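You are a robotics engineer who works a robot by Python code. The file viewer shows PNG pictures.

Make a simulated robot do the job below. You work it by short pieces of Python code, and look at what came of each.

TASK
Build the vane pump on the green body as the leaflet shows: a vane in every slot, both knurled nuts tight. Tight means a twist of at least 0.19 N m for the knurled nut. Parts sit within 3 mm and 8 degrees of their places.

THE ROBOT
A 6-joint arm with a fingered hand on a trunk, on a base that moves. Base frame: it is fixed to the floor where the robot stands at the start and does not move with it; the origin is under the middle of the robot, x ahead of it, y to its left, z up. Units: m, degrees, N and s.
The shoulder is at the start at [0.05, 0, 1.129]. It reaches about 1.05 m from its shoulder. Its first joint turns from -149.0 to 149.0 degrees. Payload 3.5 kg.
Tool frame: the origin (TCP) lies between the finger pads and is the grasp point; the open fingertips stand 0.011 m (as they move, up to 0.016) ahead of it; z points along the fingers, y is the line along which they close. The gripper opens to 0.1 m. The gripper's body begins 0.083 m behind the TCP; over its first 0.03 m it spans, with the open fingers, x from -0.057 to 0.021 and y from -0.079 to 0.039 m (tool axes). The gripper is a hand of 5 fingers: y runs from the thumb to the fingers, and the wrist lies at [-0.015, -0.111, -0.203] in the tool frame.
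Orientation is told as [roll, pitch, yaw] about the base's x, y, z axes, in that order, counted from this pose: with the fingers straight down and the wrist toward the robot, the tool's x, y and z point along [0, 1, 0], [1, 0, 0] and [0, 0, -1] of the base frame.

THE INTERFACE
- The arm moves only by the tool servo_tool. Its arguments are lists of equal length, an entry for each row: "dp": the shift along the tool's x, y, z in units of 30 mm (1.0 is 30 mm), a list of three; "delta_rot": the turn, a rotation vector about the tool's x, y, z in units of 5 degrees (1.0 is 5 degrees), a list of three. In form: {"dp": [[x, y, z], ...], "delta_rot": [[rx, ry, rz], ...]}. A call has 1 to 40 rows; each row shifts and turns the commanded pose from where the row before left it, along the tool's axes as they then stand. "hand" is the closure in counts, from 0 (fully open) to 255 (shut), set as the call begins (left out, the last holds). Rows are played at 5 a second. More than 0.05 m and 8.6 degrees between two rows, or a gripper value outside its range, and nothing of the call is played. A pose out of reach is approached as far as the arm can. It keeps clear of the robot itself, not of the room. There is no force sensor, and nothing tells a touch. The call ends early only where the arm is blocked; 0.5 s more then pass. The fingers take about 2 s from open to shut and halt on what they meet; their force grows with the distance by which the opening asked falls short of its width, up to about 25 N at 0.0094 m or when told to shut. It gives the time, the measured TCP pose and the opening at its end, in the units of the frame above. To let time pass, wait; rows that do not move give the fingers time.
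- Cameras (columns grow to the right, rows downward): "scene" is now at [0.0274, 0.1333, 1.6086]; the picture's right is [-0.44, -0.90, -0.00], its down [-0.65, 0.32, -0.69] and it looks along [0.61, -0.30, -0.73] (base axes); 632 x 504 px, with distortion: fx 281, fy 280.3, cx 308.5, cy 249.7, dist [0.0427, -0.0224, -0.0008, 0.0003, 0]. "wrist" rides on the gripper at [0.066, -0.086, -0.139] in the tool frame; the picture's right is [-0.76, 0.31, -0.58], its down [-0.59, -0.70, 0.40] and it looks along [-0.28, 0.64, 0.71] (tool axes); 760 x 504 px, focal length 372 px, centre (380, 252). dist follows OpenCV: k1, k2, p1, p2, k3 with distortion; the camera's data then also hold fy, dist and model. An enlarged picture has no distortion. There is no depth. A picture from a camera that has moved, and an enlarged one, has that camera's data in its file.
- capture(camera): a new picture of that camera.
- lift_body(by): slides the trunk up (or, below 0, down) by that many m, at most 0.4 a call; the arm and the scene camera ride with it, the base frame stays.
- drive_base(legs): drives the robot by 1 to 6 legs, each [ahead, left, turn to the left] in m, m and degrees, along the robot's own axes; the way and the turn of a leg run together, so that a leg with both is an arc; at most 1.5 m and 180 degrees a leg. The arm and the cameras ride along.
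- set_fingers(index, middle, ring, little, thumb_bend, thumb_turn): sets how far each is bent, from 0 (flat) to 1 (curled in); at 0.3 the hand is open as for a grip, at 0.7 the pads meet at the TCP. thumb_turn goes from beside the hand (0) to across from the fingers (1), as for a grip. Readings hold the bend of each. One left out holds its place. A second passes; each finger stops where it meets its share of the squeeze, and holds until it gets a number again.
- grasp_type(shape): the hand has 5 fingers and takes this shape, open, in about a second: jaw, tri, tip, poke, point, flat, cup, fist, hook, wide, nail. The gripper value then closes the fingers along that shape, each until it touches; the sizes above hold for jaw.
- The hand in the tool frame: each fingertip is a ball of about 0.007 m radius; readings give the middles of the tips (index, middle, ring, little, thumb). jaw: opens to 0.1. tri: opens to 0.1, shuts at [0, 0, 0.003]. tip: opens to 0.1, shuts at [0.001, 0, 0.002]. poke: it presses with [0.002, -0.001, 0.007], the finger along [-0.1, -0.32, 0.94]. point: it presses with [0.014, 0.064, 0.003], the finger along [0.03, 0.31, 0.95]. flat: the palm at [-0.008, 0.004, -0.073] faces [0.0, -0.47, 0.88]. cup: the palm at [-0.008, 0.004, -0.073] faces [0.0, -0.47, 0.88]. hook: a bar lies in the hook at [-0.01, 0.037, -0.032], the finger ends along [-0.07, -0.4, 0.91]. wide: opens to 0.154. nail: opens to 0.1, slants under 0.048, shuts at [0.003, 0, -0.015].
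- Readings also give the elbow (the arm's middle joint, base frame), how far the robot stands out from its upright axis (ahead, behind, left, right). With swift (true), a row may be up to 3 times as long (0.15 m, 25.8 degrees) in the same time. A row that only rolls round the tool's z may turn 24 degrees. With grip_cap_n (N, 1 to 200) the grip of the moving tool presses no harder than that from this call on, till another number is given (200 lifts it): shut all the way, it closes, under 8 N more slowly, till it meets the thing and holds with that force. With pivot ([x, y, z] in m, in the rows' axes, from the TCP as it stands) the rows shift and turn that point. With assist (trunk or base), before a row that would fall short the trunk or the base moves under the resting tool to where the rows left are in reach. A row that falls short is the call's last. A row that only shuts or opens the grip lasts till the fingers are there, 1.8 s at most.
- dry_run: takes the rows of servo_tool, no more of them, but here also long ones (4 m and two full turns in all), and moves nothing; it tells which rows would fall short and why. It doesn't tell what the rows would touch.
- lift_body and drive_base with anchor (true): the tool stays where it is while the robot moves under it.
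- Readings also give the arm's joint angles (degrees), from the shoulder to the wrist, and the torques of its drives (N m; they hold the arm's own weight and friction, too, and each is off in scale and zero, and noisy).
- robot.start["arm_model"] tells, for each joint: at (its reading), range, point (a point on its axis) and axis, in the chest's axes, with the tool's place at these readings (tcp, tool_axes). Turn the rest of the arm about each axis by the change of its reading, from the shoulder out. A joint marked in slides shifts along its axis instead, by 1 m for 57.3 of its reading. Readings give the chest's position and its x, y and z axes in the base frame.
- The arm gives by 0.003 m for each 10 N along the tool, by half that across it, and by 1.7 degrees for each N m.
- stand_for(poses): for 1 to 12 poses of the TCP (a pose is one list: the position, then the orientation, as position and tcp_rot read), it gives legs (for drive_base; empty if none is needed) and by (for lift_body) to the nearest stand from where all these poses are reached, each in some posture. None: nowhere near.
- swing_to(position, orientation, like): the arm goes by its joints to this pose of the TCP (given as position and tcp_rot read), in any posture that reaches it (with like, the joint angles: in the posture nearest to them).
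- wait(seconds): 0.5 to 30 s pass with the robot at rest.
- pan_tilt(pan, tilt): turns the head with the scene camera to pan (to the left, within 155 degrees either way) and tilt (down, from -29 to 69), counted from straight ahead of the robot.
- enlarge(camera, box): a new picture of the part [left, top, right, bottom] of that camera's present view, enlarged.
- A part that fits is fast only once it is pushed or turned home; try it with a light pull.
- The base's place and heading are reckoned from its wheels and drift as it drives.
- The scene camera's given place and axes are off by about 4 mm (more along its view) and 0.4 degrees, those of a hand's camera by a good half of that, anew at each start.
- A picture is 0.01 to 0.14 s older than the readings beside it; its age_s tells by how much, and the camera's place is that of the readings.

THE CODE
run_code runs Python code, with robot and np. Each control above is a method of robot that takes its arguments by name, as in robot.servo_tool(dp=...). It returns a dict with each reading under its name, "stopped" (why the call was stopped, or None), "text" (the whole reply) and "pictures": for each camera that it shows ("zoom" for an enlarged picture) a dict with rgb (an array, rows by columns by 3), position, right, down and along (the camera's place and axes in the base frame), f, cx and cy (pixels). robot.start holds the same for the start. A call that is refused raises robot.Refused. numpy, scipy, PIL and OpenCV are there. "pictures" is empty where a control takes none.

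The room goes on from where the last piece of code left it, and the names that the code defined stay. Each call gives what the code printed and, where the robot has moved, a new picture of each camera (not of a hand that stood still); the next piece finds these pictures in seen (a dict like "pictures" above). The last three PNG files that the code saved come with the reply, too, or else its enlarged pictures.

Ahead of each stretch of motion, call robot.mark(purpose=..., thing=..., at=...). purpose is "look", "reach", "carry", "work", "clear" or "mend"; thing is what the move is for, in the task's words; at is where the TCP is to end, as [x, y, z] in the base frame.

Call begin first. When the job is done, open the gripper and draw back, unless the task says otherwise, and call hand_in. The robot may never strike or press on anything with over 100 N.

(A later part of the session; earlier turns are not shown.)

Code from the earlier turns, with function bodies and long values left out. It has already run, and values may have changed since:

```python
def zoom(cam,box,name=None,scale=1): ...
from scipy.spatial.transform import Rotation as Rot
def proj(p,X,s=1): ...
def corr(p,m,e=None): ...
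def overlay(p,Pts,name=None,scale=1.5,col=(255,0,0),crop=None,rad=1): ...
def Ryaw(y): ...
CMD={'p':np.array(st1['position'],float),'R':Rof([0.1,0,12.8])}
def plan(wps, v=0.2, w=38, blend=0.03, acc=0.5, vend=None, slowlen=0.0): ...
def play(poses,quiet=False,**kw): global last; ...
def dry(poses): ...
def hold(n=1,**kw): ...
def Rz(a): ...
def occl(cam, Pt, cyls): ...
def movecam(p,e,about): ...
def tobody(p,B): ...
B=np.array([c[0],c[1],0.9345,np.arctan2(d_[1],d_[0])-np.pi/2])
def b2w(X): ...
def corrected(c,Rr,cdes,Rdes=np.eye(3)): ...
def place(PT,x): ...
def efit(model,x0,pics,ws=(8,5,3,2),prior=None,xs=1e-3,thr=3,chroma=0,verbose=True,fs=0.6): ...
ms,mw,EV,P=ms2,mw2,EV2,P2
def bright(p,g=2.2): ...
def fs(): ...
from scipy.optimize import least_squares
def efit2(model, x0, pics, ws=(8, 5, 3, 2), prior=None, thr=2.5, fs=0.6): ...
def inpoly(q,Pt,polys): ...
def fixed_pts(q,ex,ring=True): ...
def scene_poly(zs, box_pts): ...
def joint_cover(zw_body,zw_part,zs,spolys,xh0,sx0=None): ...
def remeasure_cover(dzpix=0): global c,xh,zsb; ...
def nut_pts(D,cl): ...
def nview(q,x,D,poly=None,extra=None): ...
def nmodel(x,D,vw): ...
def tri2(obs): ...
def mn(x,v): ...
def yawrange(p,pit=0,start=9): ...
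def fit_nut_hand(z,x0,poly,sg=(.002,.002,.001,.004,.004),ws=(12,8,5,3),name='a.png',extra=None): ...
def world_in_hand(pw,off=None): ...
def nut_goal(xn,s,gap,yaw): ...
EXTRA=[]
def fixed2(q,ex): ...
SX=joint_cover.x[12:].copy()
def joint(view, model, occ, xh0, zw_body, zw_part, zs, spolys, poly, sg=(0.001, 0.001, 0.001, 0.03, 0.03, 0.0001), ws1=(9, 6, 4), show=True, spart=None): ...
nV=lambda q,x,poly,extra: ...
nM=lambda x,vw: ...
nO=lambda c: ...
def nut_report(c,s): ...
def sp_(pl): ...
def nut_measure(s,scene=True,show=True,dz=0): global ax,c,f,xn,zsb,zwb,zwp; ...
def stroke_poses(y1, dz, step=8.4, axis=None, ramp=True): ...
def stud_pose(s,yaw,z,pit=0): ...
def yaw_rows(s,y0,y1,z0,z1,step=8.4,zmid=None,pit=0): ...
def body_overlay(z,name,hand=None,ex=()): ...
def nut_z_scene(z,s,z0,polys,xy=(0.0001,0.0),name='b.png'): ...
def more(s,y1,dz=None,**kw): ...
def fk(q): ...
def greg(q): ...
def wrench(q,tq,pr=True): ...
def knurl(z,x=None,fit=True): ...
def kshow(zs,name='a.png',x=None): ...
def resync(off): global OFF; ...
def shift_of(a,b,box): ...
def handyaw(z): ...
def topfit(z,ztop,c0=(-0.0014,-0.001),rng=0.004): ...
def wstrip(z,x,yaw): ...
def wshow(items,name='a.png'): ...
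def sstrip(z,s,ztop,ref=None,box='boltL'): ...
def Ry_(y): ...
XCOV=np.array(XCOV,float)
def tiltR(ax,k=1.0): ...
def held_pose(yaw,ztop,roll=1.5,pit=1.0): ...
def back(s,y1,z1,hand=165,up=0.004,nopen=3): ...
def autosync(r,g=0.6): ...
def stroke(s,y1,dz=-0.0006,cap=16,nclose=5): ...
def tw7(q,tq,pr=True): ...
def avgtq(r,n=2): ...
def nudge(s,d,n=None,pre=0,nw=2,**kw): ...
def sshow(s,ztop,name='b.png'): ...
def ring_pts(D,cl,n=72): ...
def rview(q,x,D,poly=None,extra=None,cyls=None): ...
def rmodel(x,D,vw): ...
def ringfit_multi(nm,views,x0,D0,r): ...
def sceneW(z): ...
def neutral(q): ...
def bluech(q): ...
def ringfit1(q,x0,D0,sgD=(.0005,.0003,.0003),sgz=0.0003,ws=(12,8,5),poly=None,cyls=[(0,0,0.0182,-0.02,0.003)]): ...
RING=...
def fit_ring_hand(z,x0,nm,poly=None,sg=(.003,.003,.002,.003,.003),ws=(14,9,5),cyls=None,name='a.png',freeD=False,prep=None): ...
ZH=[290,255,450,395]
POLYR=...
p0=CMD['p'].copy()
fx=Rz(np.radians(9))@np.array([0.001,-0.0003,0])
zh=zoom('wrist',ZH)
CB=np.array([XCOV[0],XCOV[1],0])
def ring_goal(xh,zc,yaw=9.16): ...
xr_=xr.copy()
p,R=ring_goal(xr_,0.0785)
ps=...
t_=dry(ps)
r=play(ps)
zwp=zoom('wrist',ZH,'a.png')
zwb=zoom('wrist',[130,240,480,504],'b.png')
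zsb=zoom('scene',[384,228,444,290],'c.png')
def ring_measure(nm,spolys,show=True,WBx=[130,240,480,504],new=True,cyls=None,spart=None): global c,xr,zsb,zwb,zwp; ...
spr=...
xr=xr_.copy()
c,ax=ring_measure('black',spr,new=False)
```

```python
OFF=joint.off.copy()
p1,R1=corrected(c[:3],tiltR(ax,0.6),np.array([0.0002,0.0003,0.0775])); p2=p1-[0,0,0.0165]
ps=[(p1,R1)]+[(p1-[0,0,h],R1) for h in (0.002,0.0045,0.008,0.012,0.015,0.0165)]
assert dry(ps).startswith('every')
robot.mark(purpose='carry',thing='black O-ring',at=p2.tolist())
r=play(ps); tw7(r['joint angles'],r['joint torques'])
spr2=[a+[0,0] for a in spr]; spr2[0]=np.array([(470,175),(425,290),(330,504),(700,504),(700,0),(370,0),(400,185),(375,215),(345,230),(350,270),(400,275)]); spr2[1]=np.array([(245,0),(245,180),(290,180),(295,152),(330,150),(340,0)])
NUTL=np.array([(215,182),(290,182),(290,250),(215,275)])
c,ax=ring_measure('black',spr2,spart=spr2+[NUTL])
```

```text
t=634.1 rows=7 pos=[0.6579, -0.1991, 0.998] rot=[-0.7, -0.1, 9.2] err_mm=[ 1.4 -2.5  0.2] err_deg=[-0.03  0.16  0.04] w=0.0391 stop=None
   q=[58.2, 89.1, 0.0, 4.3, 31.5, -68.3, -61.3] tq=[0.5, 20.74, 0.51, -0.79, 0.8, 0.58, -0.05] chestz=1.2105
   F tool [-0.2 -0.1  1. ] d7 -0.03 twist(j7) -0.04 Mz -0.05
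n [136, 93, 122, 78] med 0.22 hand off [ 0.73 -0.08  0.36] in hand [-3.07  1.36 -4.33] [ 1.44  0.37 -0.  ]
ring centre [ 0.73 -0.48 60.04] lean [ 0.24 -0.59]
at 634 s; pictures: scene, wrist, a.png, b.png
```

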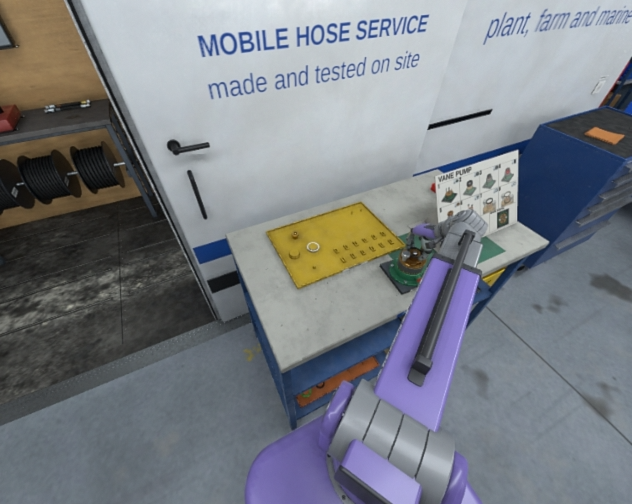

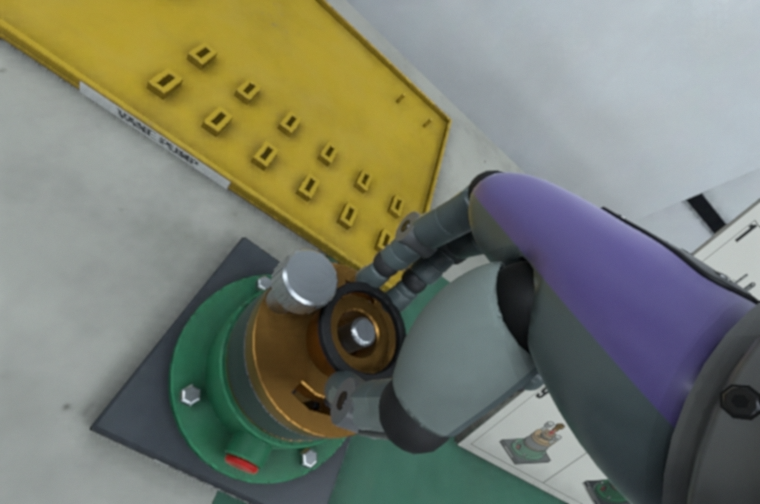

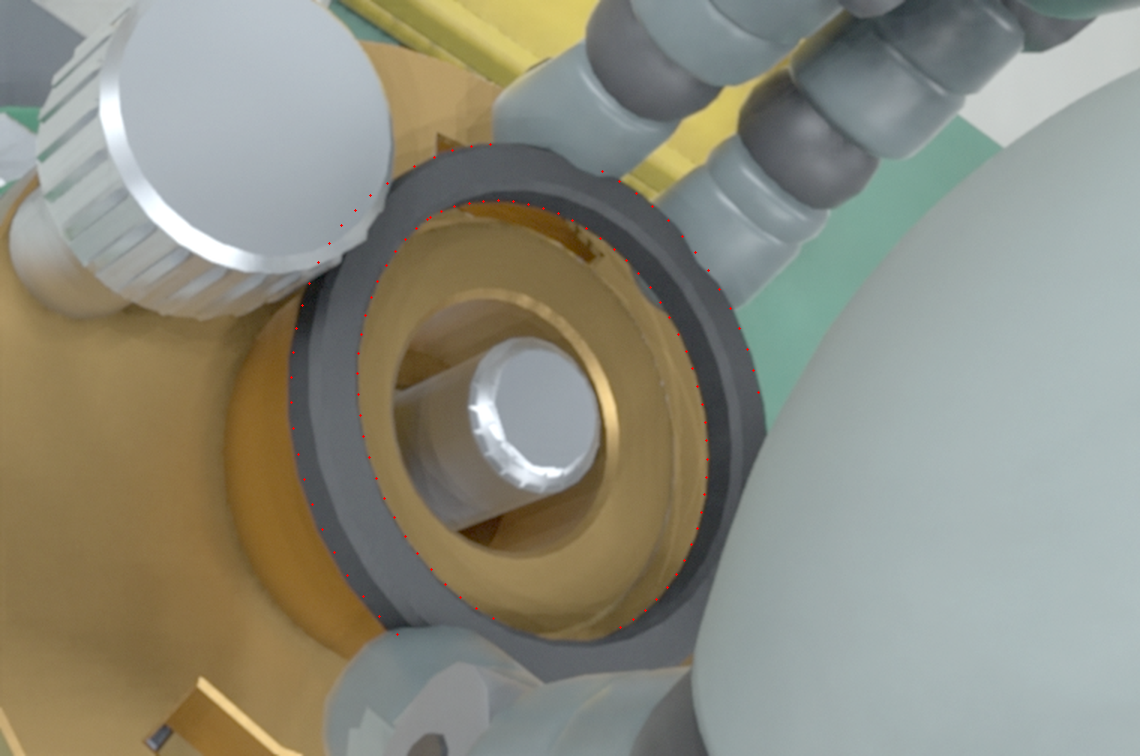

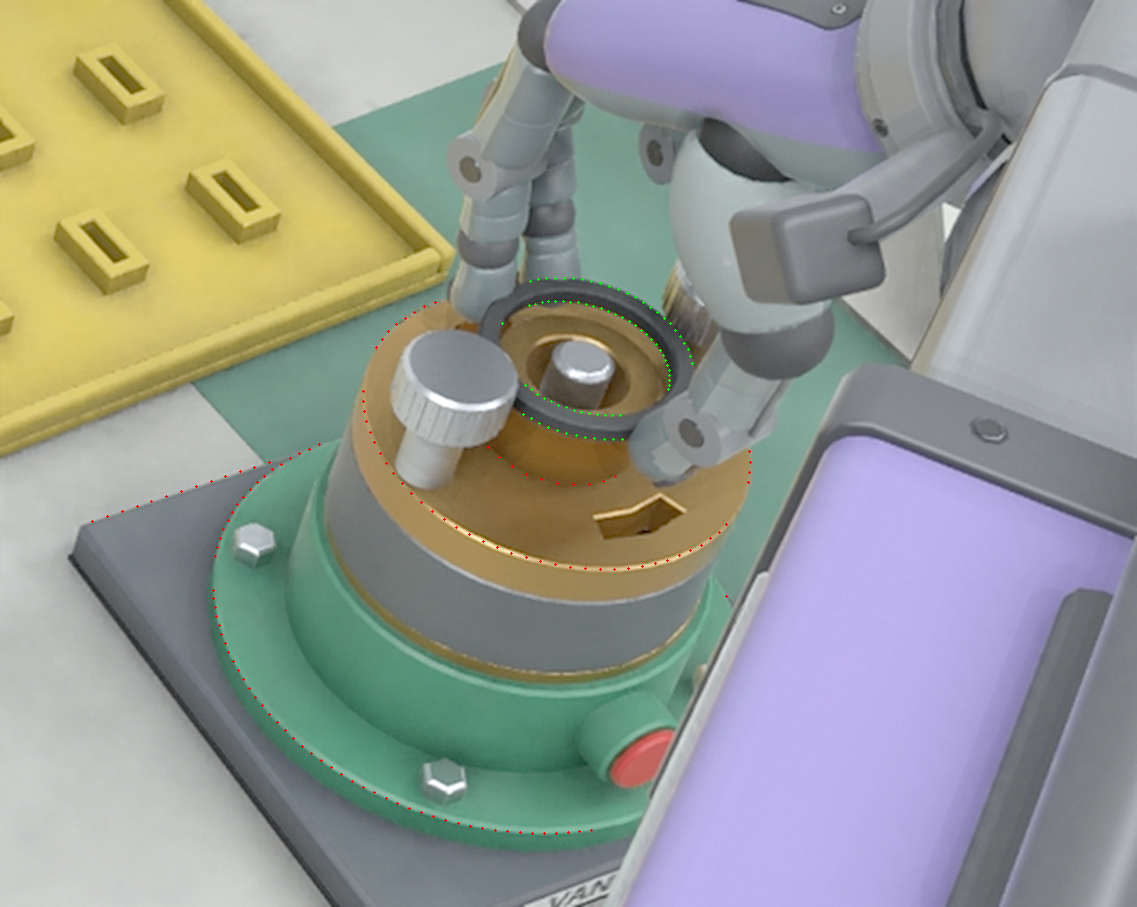

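```python
OFF=joint.off.copy()
p1,R1=corrected(c[:3],tiltR(ax,0.6),np.array([0.0002,0.0006,0.0598]))
ps=[(p1,R1)]+[(p1-[0,0,h],R1) for h in (0.0007,0.002,0.004,0.006)]
robot.mark(purpose='carry',thing='black O-ring',at=(p1-[0,0,0.013]).tolist())
r=play(ps); tw7(r['joint angles'],r['joint torques'])
spr2[0]=np.array([(470,175),(425,290),(330,504),(700,504),(700,0),(365,0),(395,195),(370,225),(340,240),(345,282),(400,285)]); spr2[1]=np.array([(240,0),(240,190),(286,190),(291,162),(326,160),(336,0)])
POLYR0=POLYR.copy()
c,ax=ring_measure('black',spr2,spart=spr2+[NUTL],cyls=[(0,0,0.0186,-0.02,0.0025)])
```

```text
t=635.5 rows=5 pos=[0.655, -0.1973, 0.9919] rot=[-0.7, -0.1, 9.2] err_mm=[-0.8 -1.7  0.3] err_deg=[0.3  0.36 0.04] w=0.0391 stop=None
   q=[58.3, 88.5, 0.0, 4.3, 31.7, -67.8, -61.7] tq=[0.35, 20.52, 0.31, -0.61, 0.63, 0.57, -0.08] chestz=1.2105
   F tool [-0.5  0.1  1.6] d7 -0.06 twist(j7) -0.06 Mz -0.08
n [148, 65, 136, 46] med 0.25 hand off [ 0.32 -0.81  0.73] in hand [-3.34  1.58 -3.8 ] [ 2.06 -0.27 -0.  ]
ring centre [-0.6   0.19 54.71] lean [-0.37 -1.17]
at 636 s; pictures: scene, wrist, a.png, b.png
```

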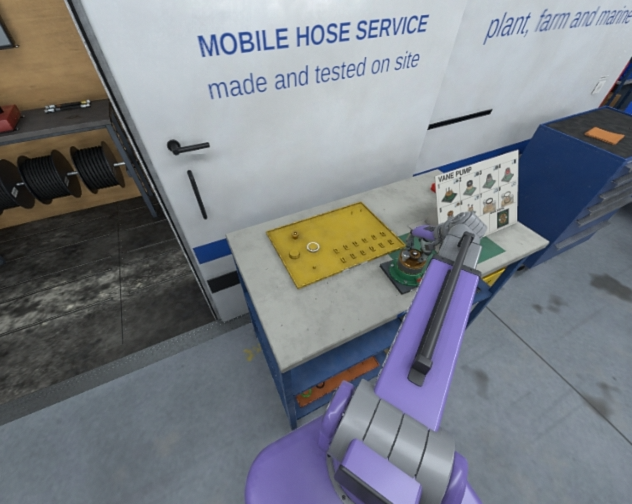

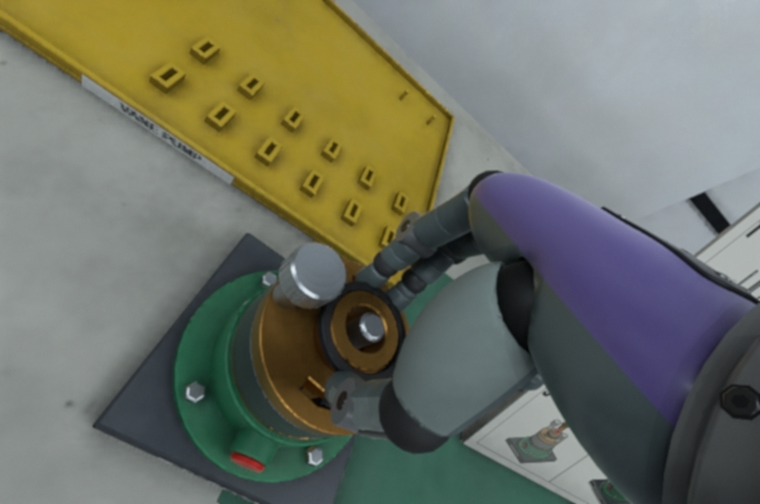

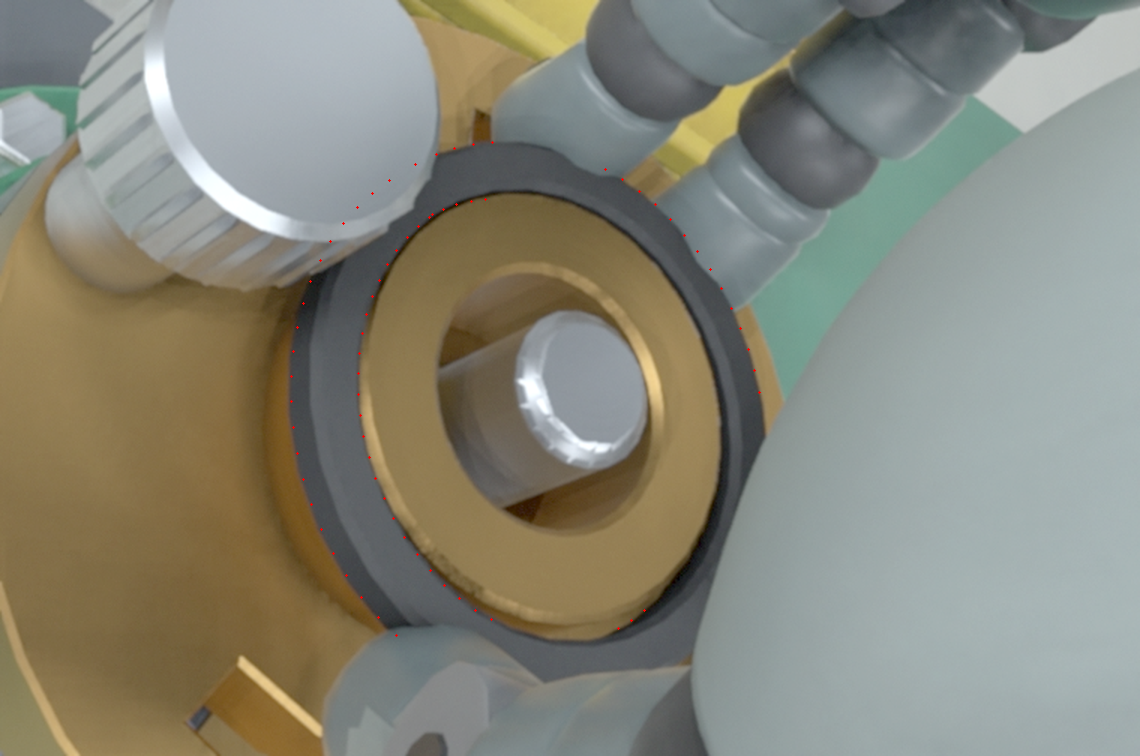

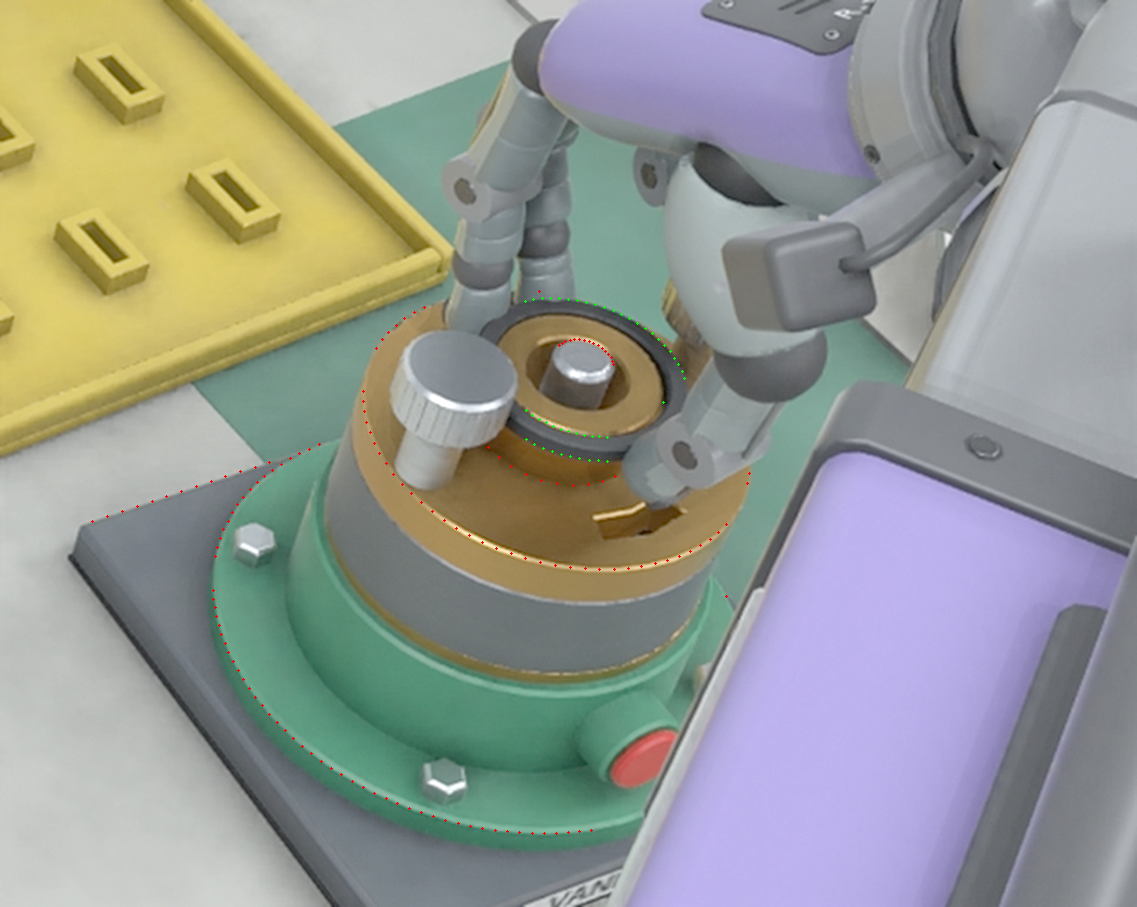

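```python
p0=CMD['p'].copy(); d=Rz(B[3])@np.array([0.0006,0.0002,0])
ps=[(p0+d-[0,0,h],CMD['R']) for h in (0.002,0.005,0.0075,0.0086)]
robot.mark(purpose='carry',thing='black O-ring',at=ps[-1][0].tolist())
r=play(ps); Ft,_,_=tw7(r['joint angles'],r['joint torques'])
z1=zoom('wrist',ZH,'a.png')
if Ft[2]<5:
    robot.mark(purpose='clear',thing='black O-ring',at=CMD['p'].tolist())
    r=hold(3,hand=112); fs()
zwp=zoom('wrist',ZH,'b.png'); zsb=zoom('scene',[384,228,444,290],'c.png')
```

```text
t=636.5 rows=4 pos=[0.6572, -0.1977, 0.9857] rot=[-0.7, 0.0, 9.1] err_mm=[ 0.8 -2.4  2.7] err_deg=[ 0.28  0.46 -0.06] w=0.037 stop=None
   q=[58.2, 87.8, 0.0, 4.4, 31.7, -67.1, -61.9] tq=[-1.01, 15.07, 0.53, -4.04, 0.65, -0.76, 0.04] chestz=1.2107
   F tool [ 3.7 -0.2  8.4] d7 0.06 twist(j7) -0.07 Mz -0.17
at 637 s; pictures: scene, wrist, a.png, b.png, c.png
```

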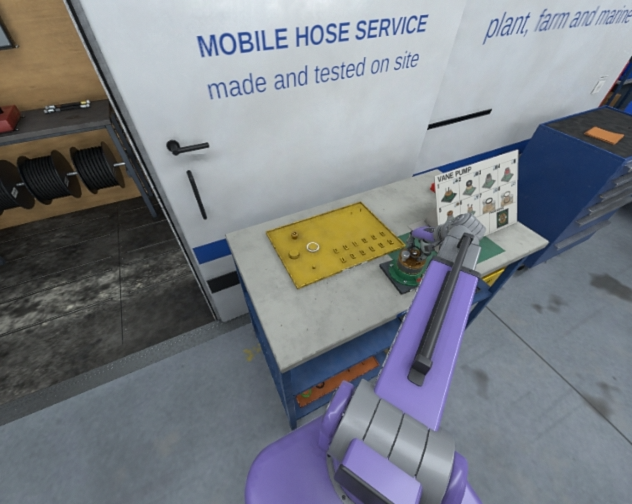

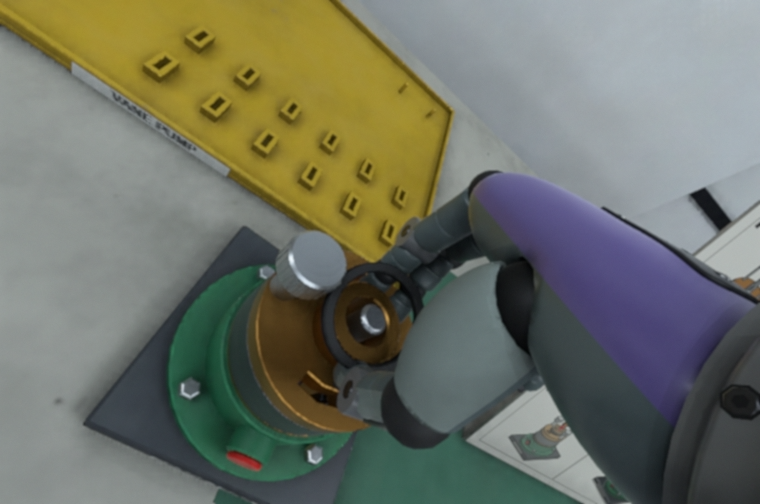

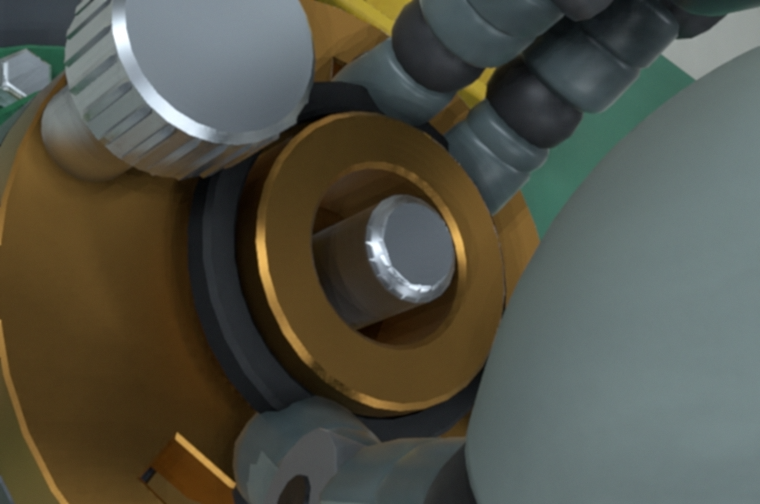

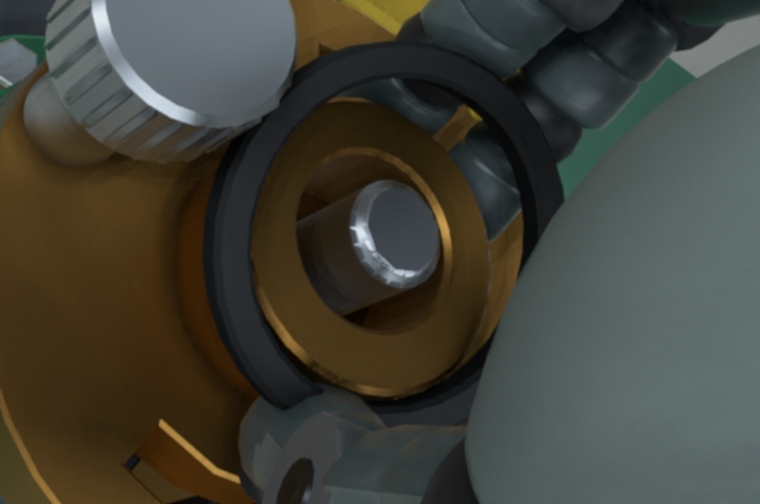

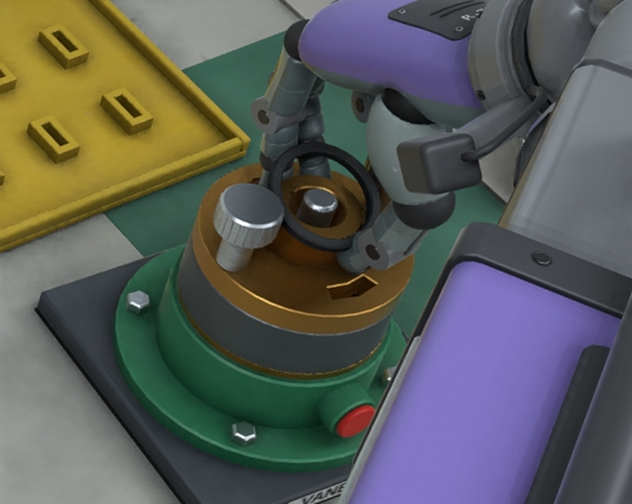

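```python
r=robot.wait(seconds=0.5); print(r['text']); tw7(r['joint angles'],r['joint torques'])
zwp=zoom('wrist',[280,220,460,420],'a.png',scale=1.5); zsb=zoom('scene',[400,232,436,268],'b.png',scale=1.5); zwb=zoom('wrist',[340,200,600,470],'c.png',scale=1.5)
```

```text
time_s: 637.5
position: [0.6571, -0.2036, 0.9853]
tcp_rot: [-0.9, -0.3, 8.8]
grip_width: 0.028
shape: tri
bend: [0.62, 0.69, 1.0, 1.0, 0.56, 1.0]
fingertips: [[0.0082, 0.0193, 0.0027], [-0.0102, 0.0117, 0.0004], [-0.0221, -0.0191, -0.0556], [-0.0313, -0.0167, -0.0633], [-0.0016, -0.0213, 0.0008]]
joint angles: [58.4, 87.8, 0.0, 4.4, 31.8, -66.9, -62.1]
joint torques: [-6.69, 11.47, 0.86, -13.67, 2.54, -4.11, 0.68]
elbow: [0.4771, -0.1574, 1.1929]
trunk travel left (down, up): [-0.704, 0.006]
robot x, y, heading: [0.1115, 0.1571, 12.7]
stands out: [0.504, 0.341, 0.31, 0.535]
chest position: [0.1094, 0.1548, 1.2102]
chest axes: [[0.9754, 0.2204, 0.0004], [-0.2204, 0.9754, 0.0021], [0.0, -0.0022, 1.0]]
head pan, tilt: [-26.4, 46.7]
   F tool [16.8  0.5  9.5] d7 0.69 twist(j7) -0.00 Mz -0.41
at 637 s; pictures: scene, wrist, a.png, b.png, c.png
```

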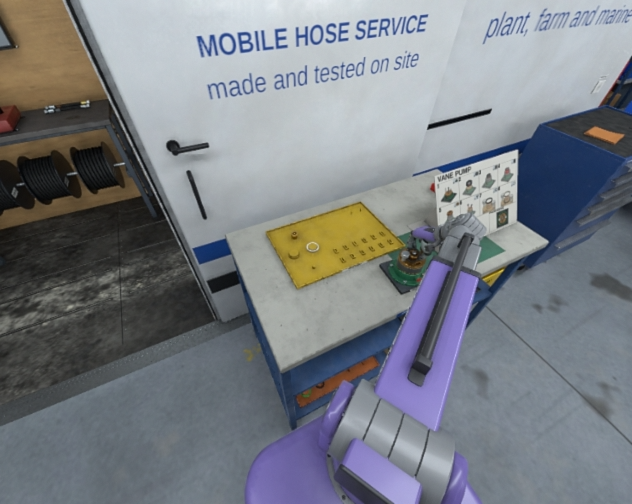

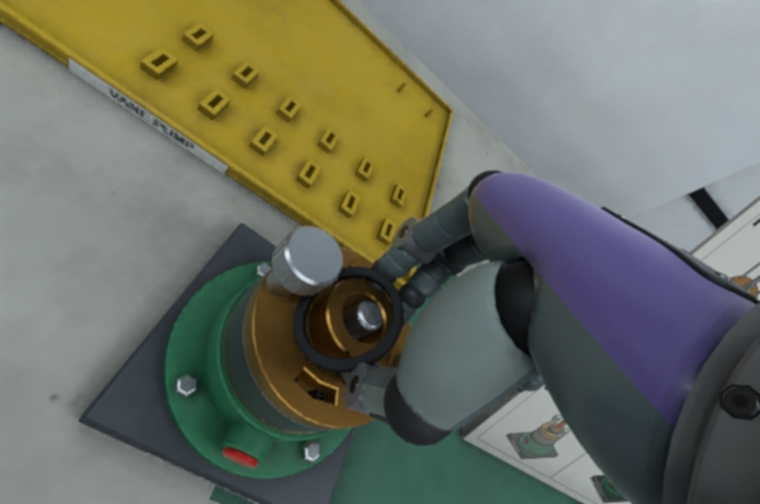

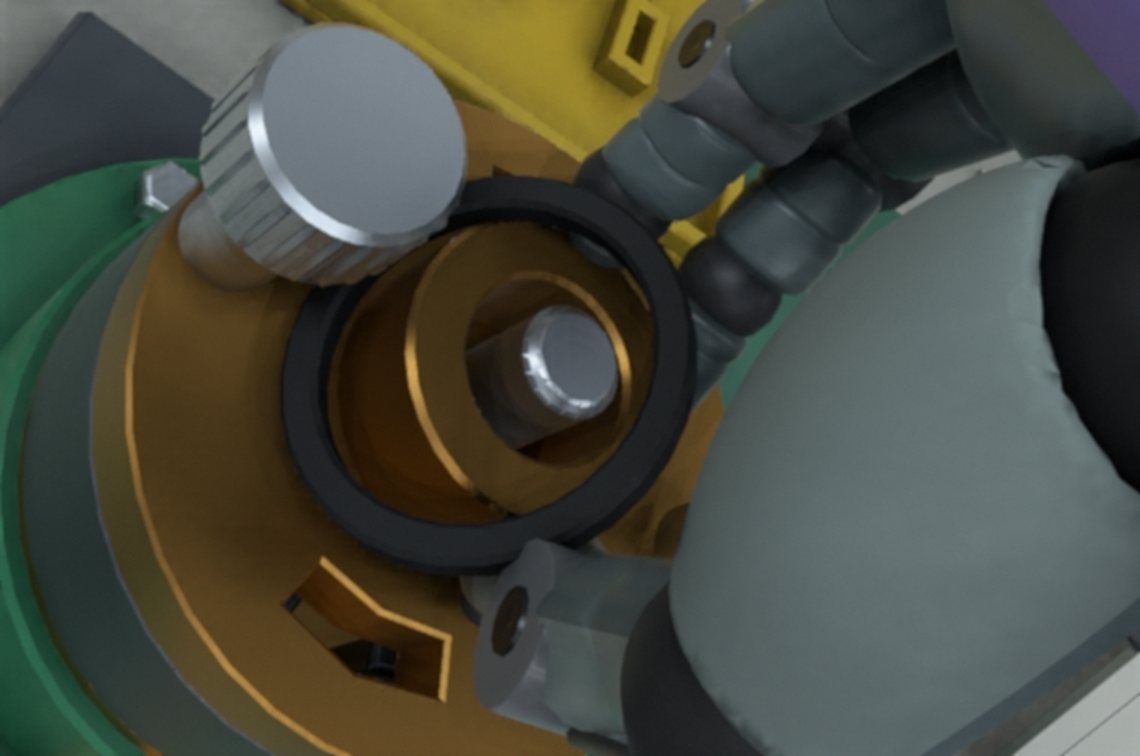

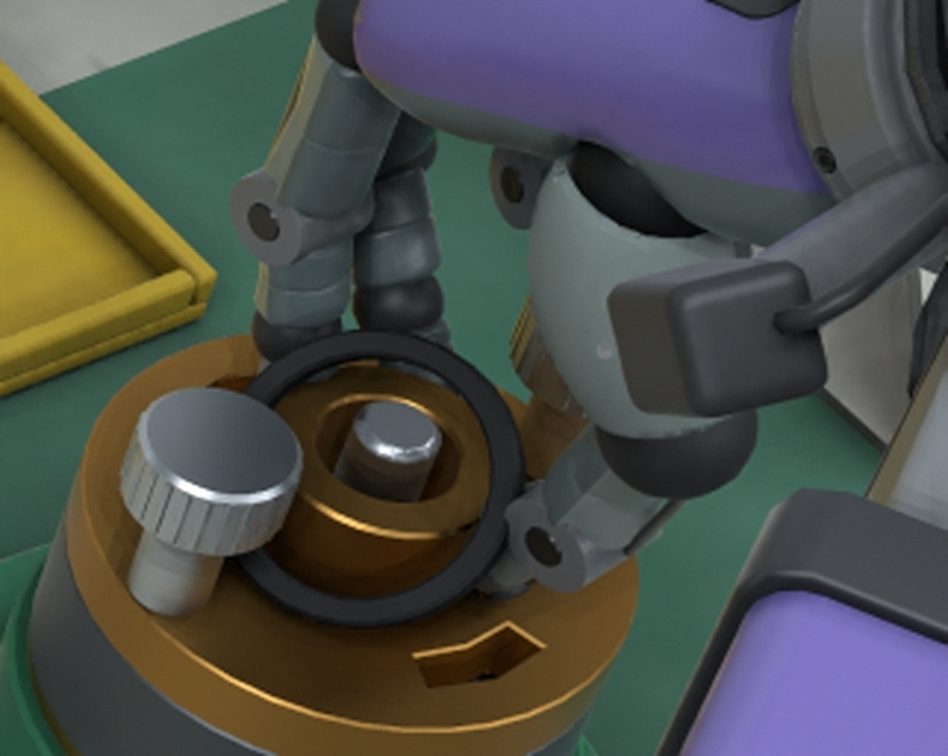

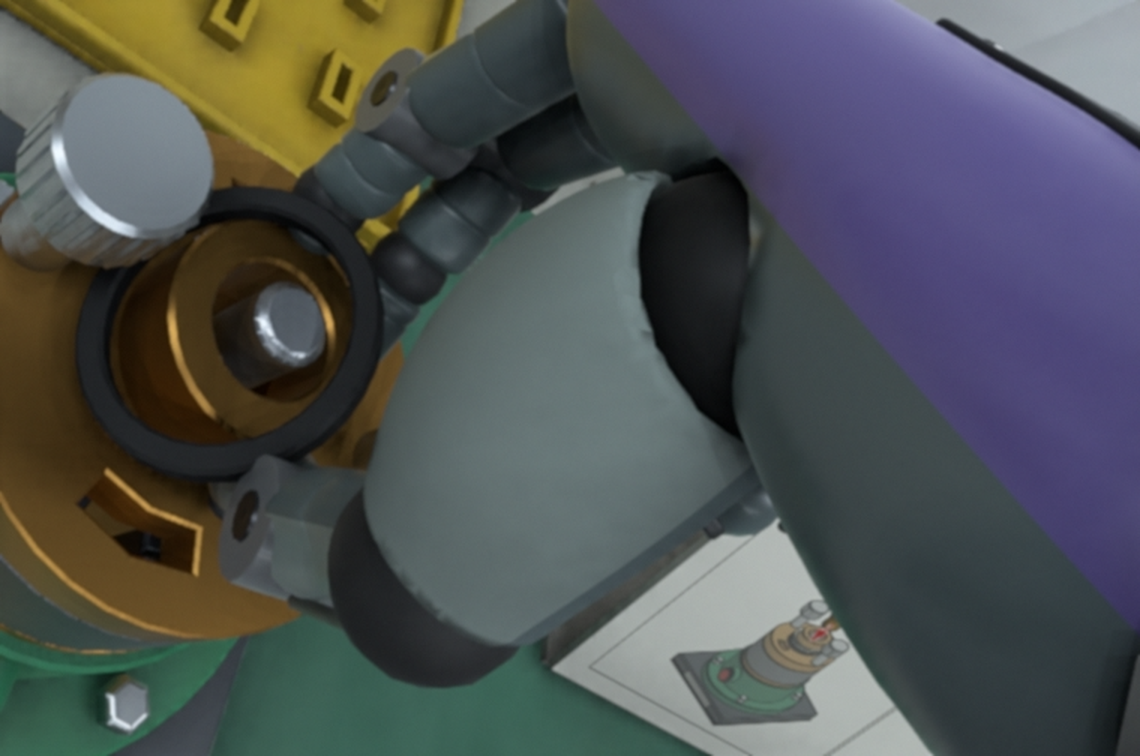

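```python
ZW1,ZS1=zwp,zsb
qw1=tobody(corr(ZW1,mw),B); qs1=movecam(tobody(corr(ZS1,ms),B),SX,np.zeros(3))
# hand-picked outer points give a start
def fit_free(views,x0,nm,masks,ws=(16,10,6,4,3),sg=(.01,.01,.01,.5,.5),cylsB=None):
    D=RING[nm][1]; x=np.array(x0,float)
    for w in ws:
        vws=[rview(q,x,D,None,(lambda Pt,q=q,m=m: (~inpoly(q,Pt,m) if m else np.ones(len(Pt),bool))&(~occl(np.array(q['position']),Pt,cylsB)))) for q,m in zip(views,masks)]
        x=efit2(lambda x,v:rmodel(x,D,v),x,vws,ws=(w,),prior=lambda y:(y-x0)/np.r_[sg,1e-4],thr=3)
    ax=Rot.from_euler('xyz',x[3:]).as_matrix()[:,2]; print((x[:3]*1e3).round(2),'axis',ax.round(3),'tilt %.1f'%np.degrees(np.arccos(ax[2])),efit.n,round(efit.med,2))
    return x,[rmodel(x,D,v)[1] for v in vws]
CYLB=EXTRA+[(0.0002,0.0006,0.0184,0.038,0.056),(0,0,0.0067,0.04,0.0606)]
def circ_from_pts(views,pts,x0):
    def res(x):
        ph=np.linspace(0,2*np.pi,360); C=place((np.c_[0.02165*np.cos(ph),0.02165*np.sin(ph),0*ph],np.zeros((360,3))),np.r_[x,0])[0]; o=[]
        for q,pp in zip(views,pts):
            uv=proj(q,C); o+=[np.min(np.linalg.norm(uv-np.array(p_)/1.5,axis=1)) for p_ in pp]
        return np.array(o)
    return np.r_[least_squares(res,x0,x_scale=[1e-3]*3+[.02]*2).x,0]
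x0=circ_from_pts([qw1,qs1],[[(305,390),(360,510),(470,550),(600,500),(672,370),(640,255),(520,200)],[(360,347),(470,385),(507,470),(450,580),(350,608),(270,580),(280,370)]],np.r_[-0.005,0.006,0.054,-0.4,-0.4])
xf,PP=fit_free([qw1,qs1],x0,'black',[None,None],ws=(6,4,3),cylsB=CYLB)
overlay(bright(qw1),PP[0],'a.png'); overlay(bright(qs1),PP[1],'b.png')
xq=fit_ring_hand(z1,xr,'black',poly=POLYR,sg=(.002,.002,.003,.1,.1),ws=(8,5),cyls=[(0,0,0.0186,-0.02,0.008),(-0.0,0.0375,0.0128,0.011,0.025)],name='c.png')
```

```text
[-3.01  6.46 54.66] axis [-0.202  0.681  0.704] tilt 45.2 [117, 106] 0.64
ring in hand [-3.16  2.53 -3.99] [-0.81  3.79] n [28] med 0.39 sd [0.24 0.19 0.46] [0.81 0.44]
at 637 s; pictures: a.png, b.png, c.png
```

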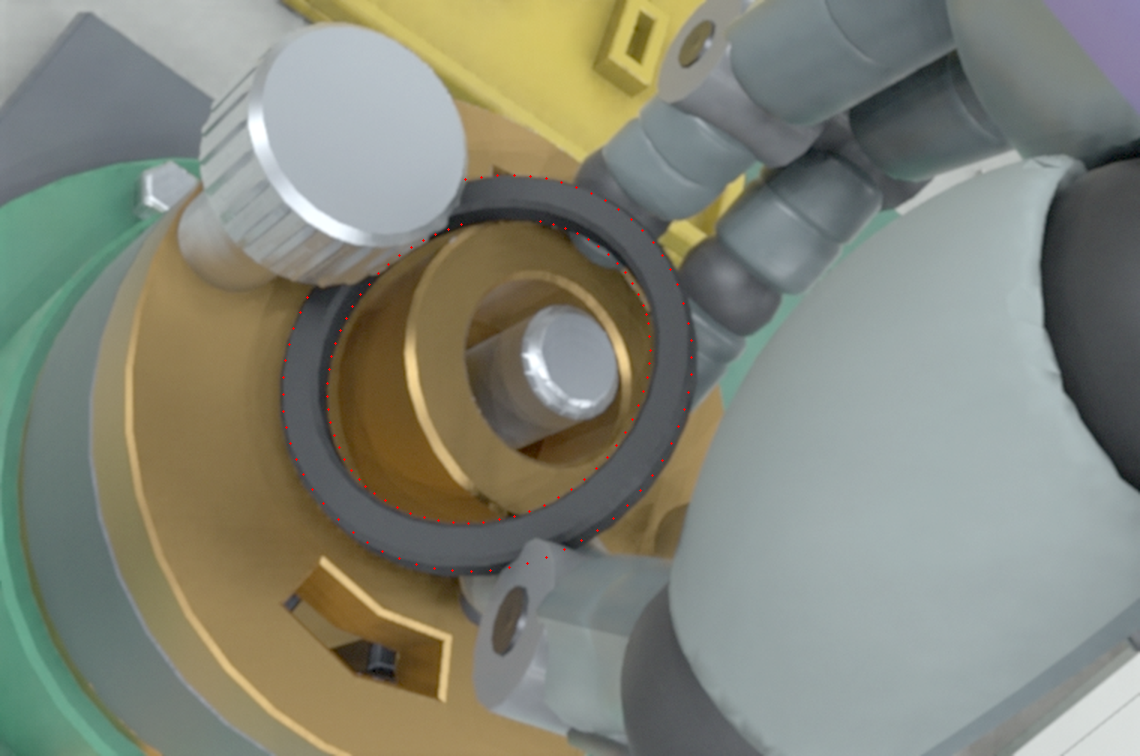

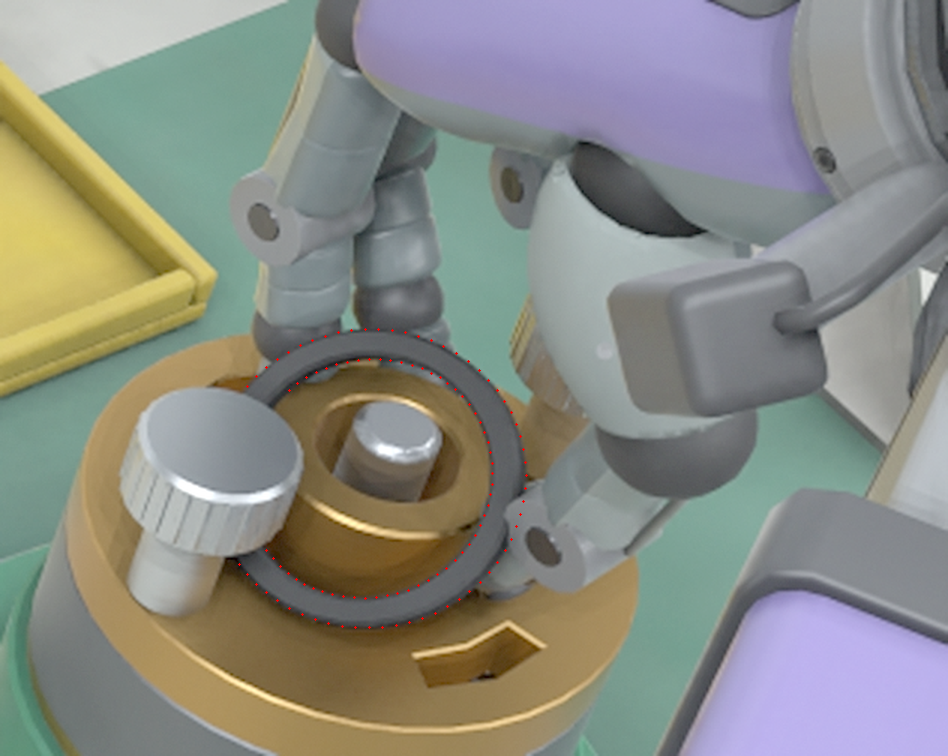

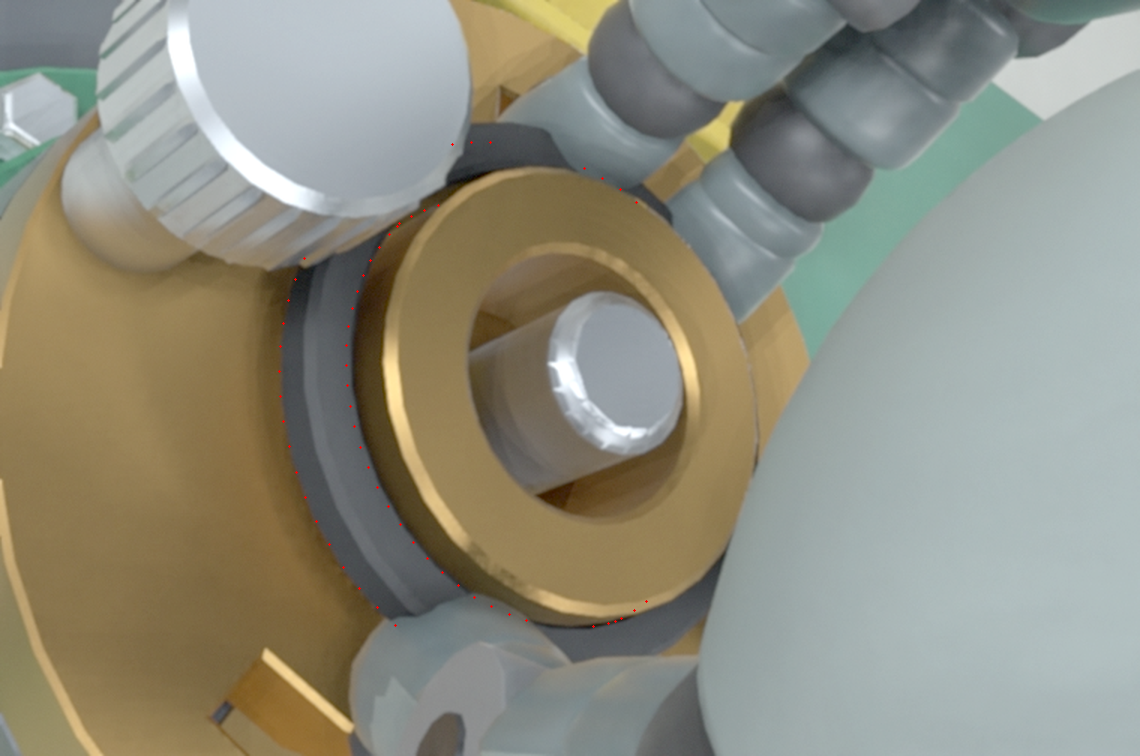

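```python
g=CMD['p']+[0,-0.0045,0.002]
robot.mark(purpose='mend',thing='black O-ring',at=g.tolist())
r=play([(g,CMD['R'])]*4,hand=95); fs(); tw7(r['joint angles'],r['joint torques'])
ZW1=zoom('wrist',[280,220,460,420],'a.png',scale=1.5); ZS1=zoom('scene',[400,232,436,268],'b.png',scale=1.5)
```

```text
t=638.5 rows=4 pos=[0.658, -0.1995, 0.985] rot=[-0.9, -0.3, 9.2] err_mm=[ 1.6  0.3 -0. ] err_deg=[0.13 0.13 0.04] w=0.0617 stop=None
   q=[58.4, 87.8, 0.0, 4.4, 31.9, -67.0, -62.4] tq=[0.76, 20.79, 0.84, -2.0, 0.42, 0.3, -0.12] chestz=1.2095
638.5 w 0.0617 [0.45, 0.45, 0.94, 0.96, 0.45, 1.0] [0.0095, 0.0388, 0.0043] [0.0003, -0.0364, 0.0028]
   F tool [-0.2 -1.4  0.8] d7 -0.11 twist(j7) -0.12 Mz -0.14
at 639 s; pictures: scene, wrist, a.png, b.png
```

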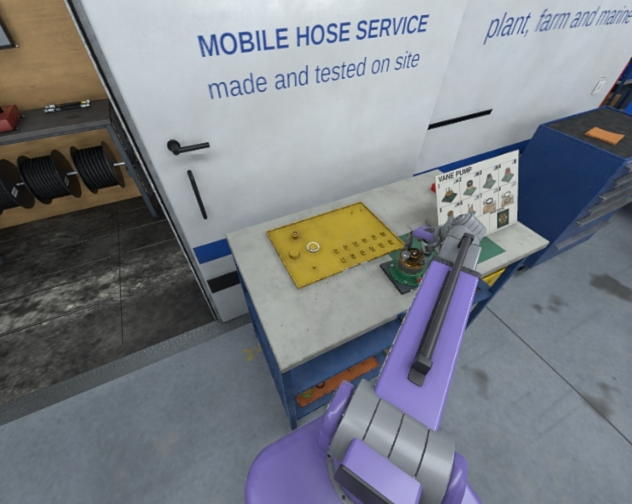

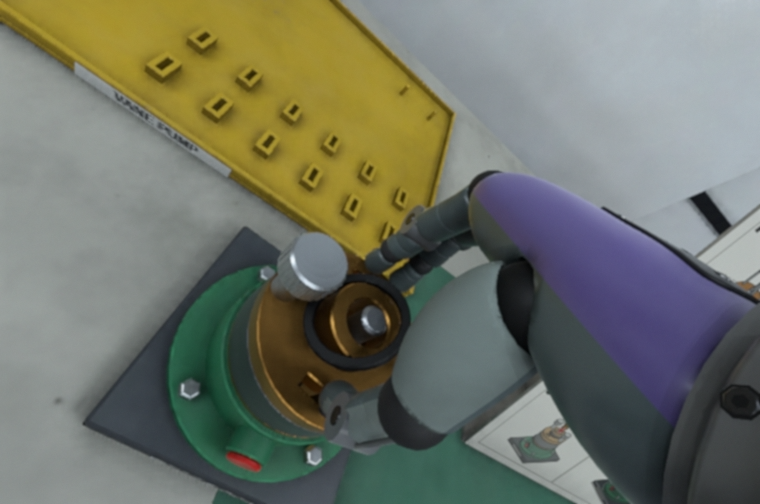

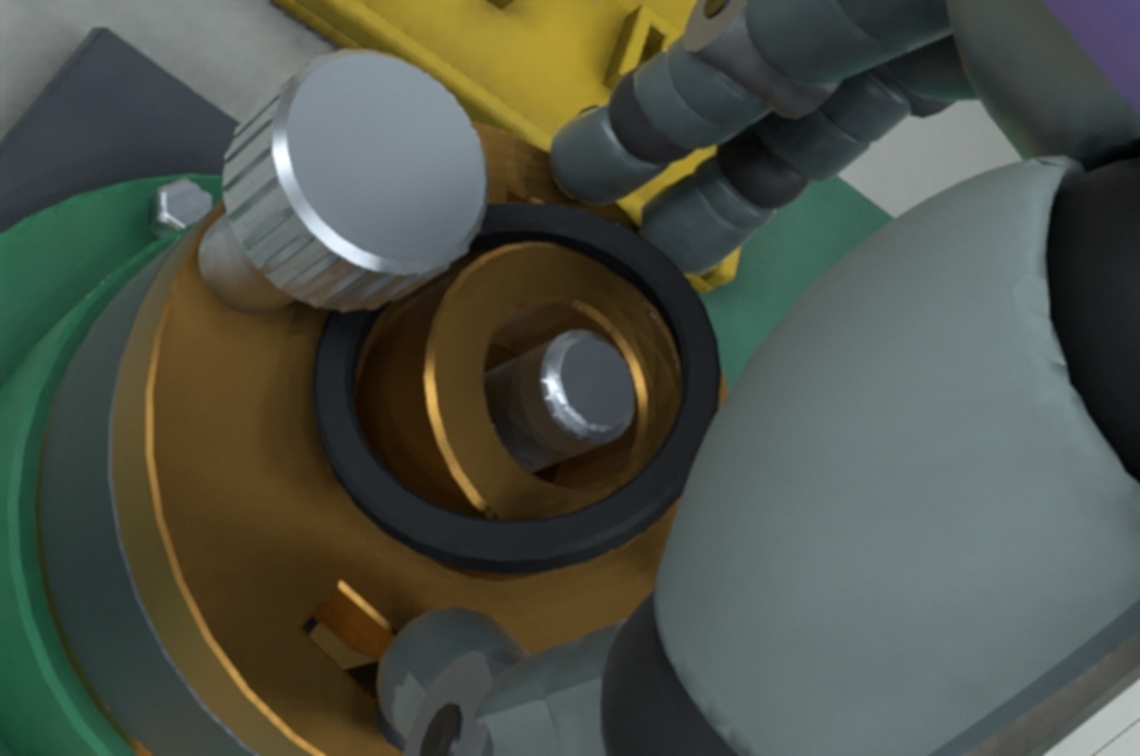

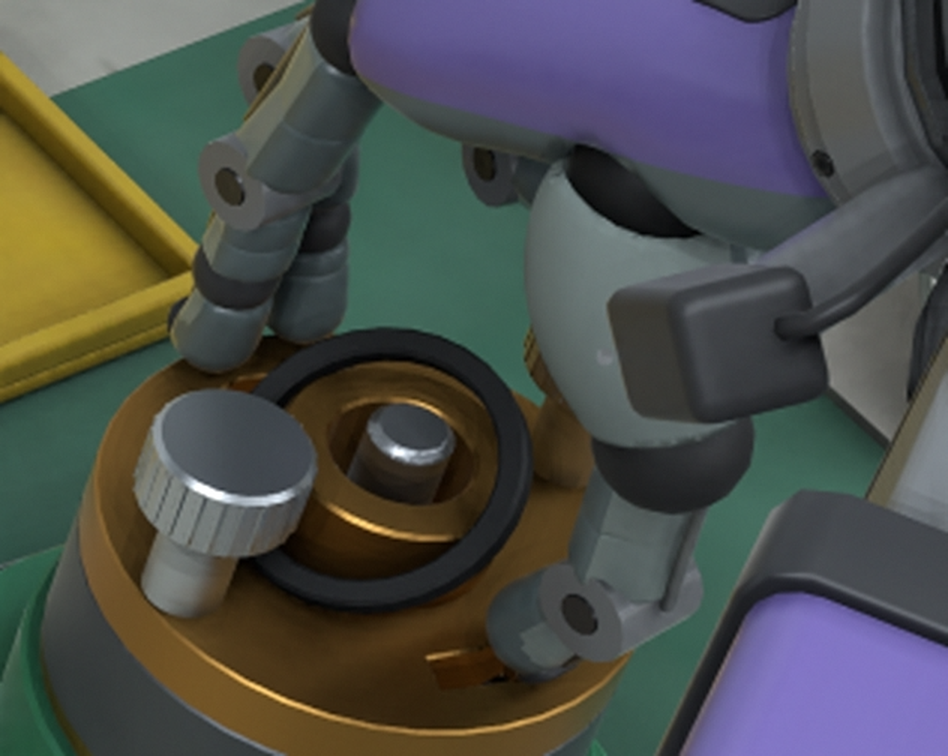

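```python
def views_now(zw,zs):
    qs=movecam(tobody(corr(zs,ms),B),SX,np.zeros(3))
    qw=tobody(corr(zw,mw),B); return qw,qs
qw1,qs1=views_now(ZW1,ZS1)
x0=circ_from_pts([qw1,qs1],[[(337,390),(400,505),(510,545),(630,500),(700,370),(655,260),(540,222)],[(390,343),(480,385),(515,470),(460,560),(370,592),(280,565),(295,375)]],np.r_[-0.001,0.006,0.054,-0.7,0.0])
xf,PP=fit_free([qw1,qs1],x0,'black',[None,None],ws=(6,4,3),cylsB=CYLB)
overlay(bright(qw1),PP[0],'a.png'); overlay(bright(qs1),PP[1],'b.png')
```

```text
[-0.02  4.94 53.55] axis [-0.035  0.597  0.801] tilt 36.8 [117, 107] 0.42
at 639 s; pictures: a.png, b.png
```

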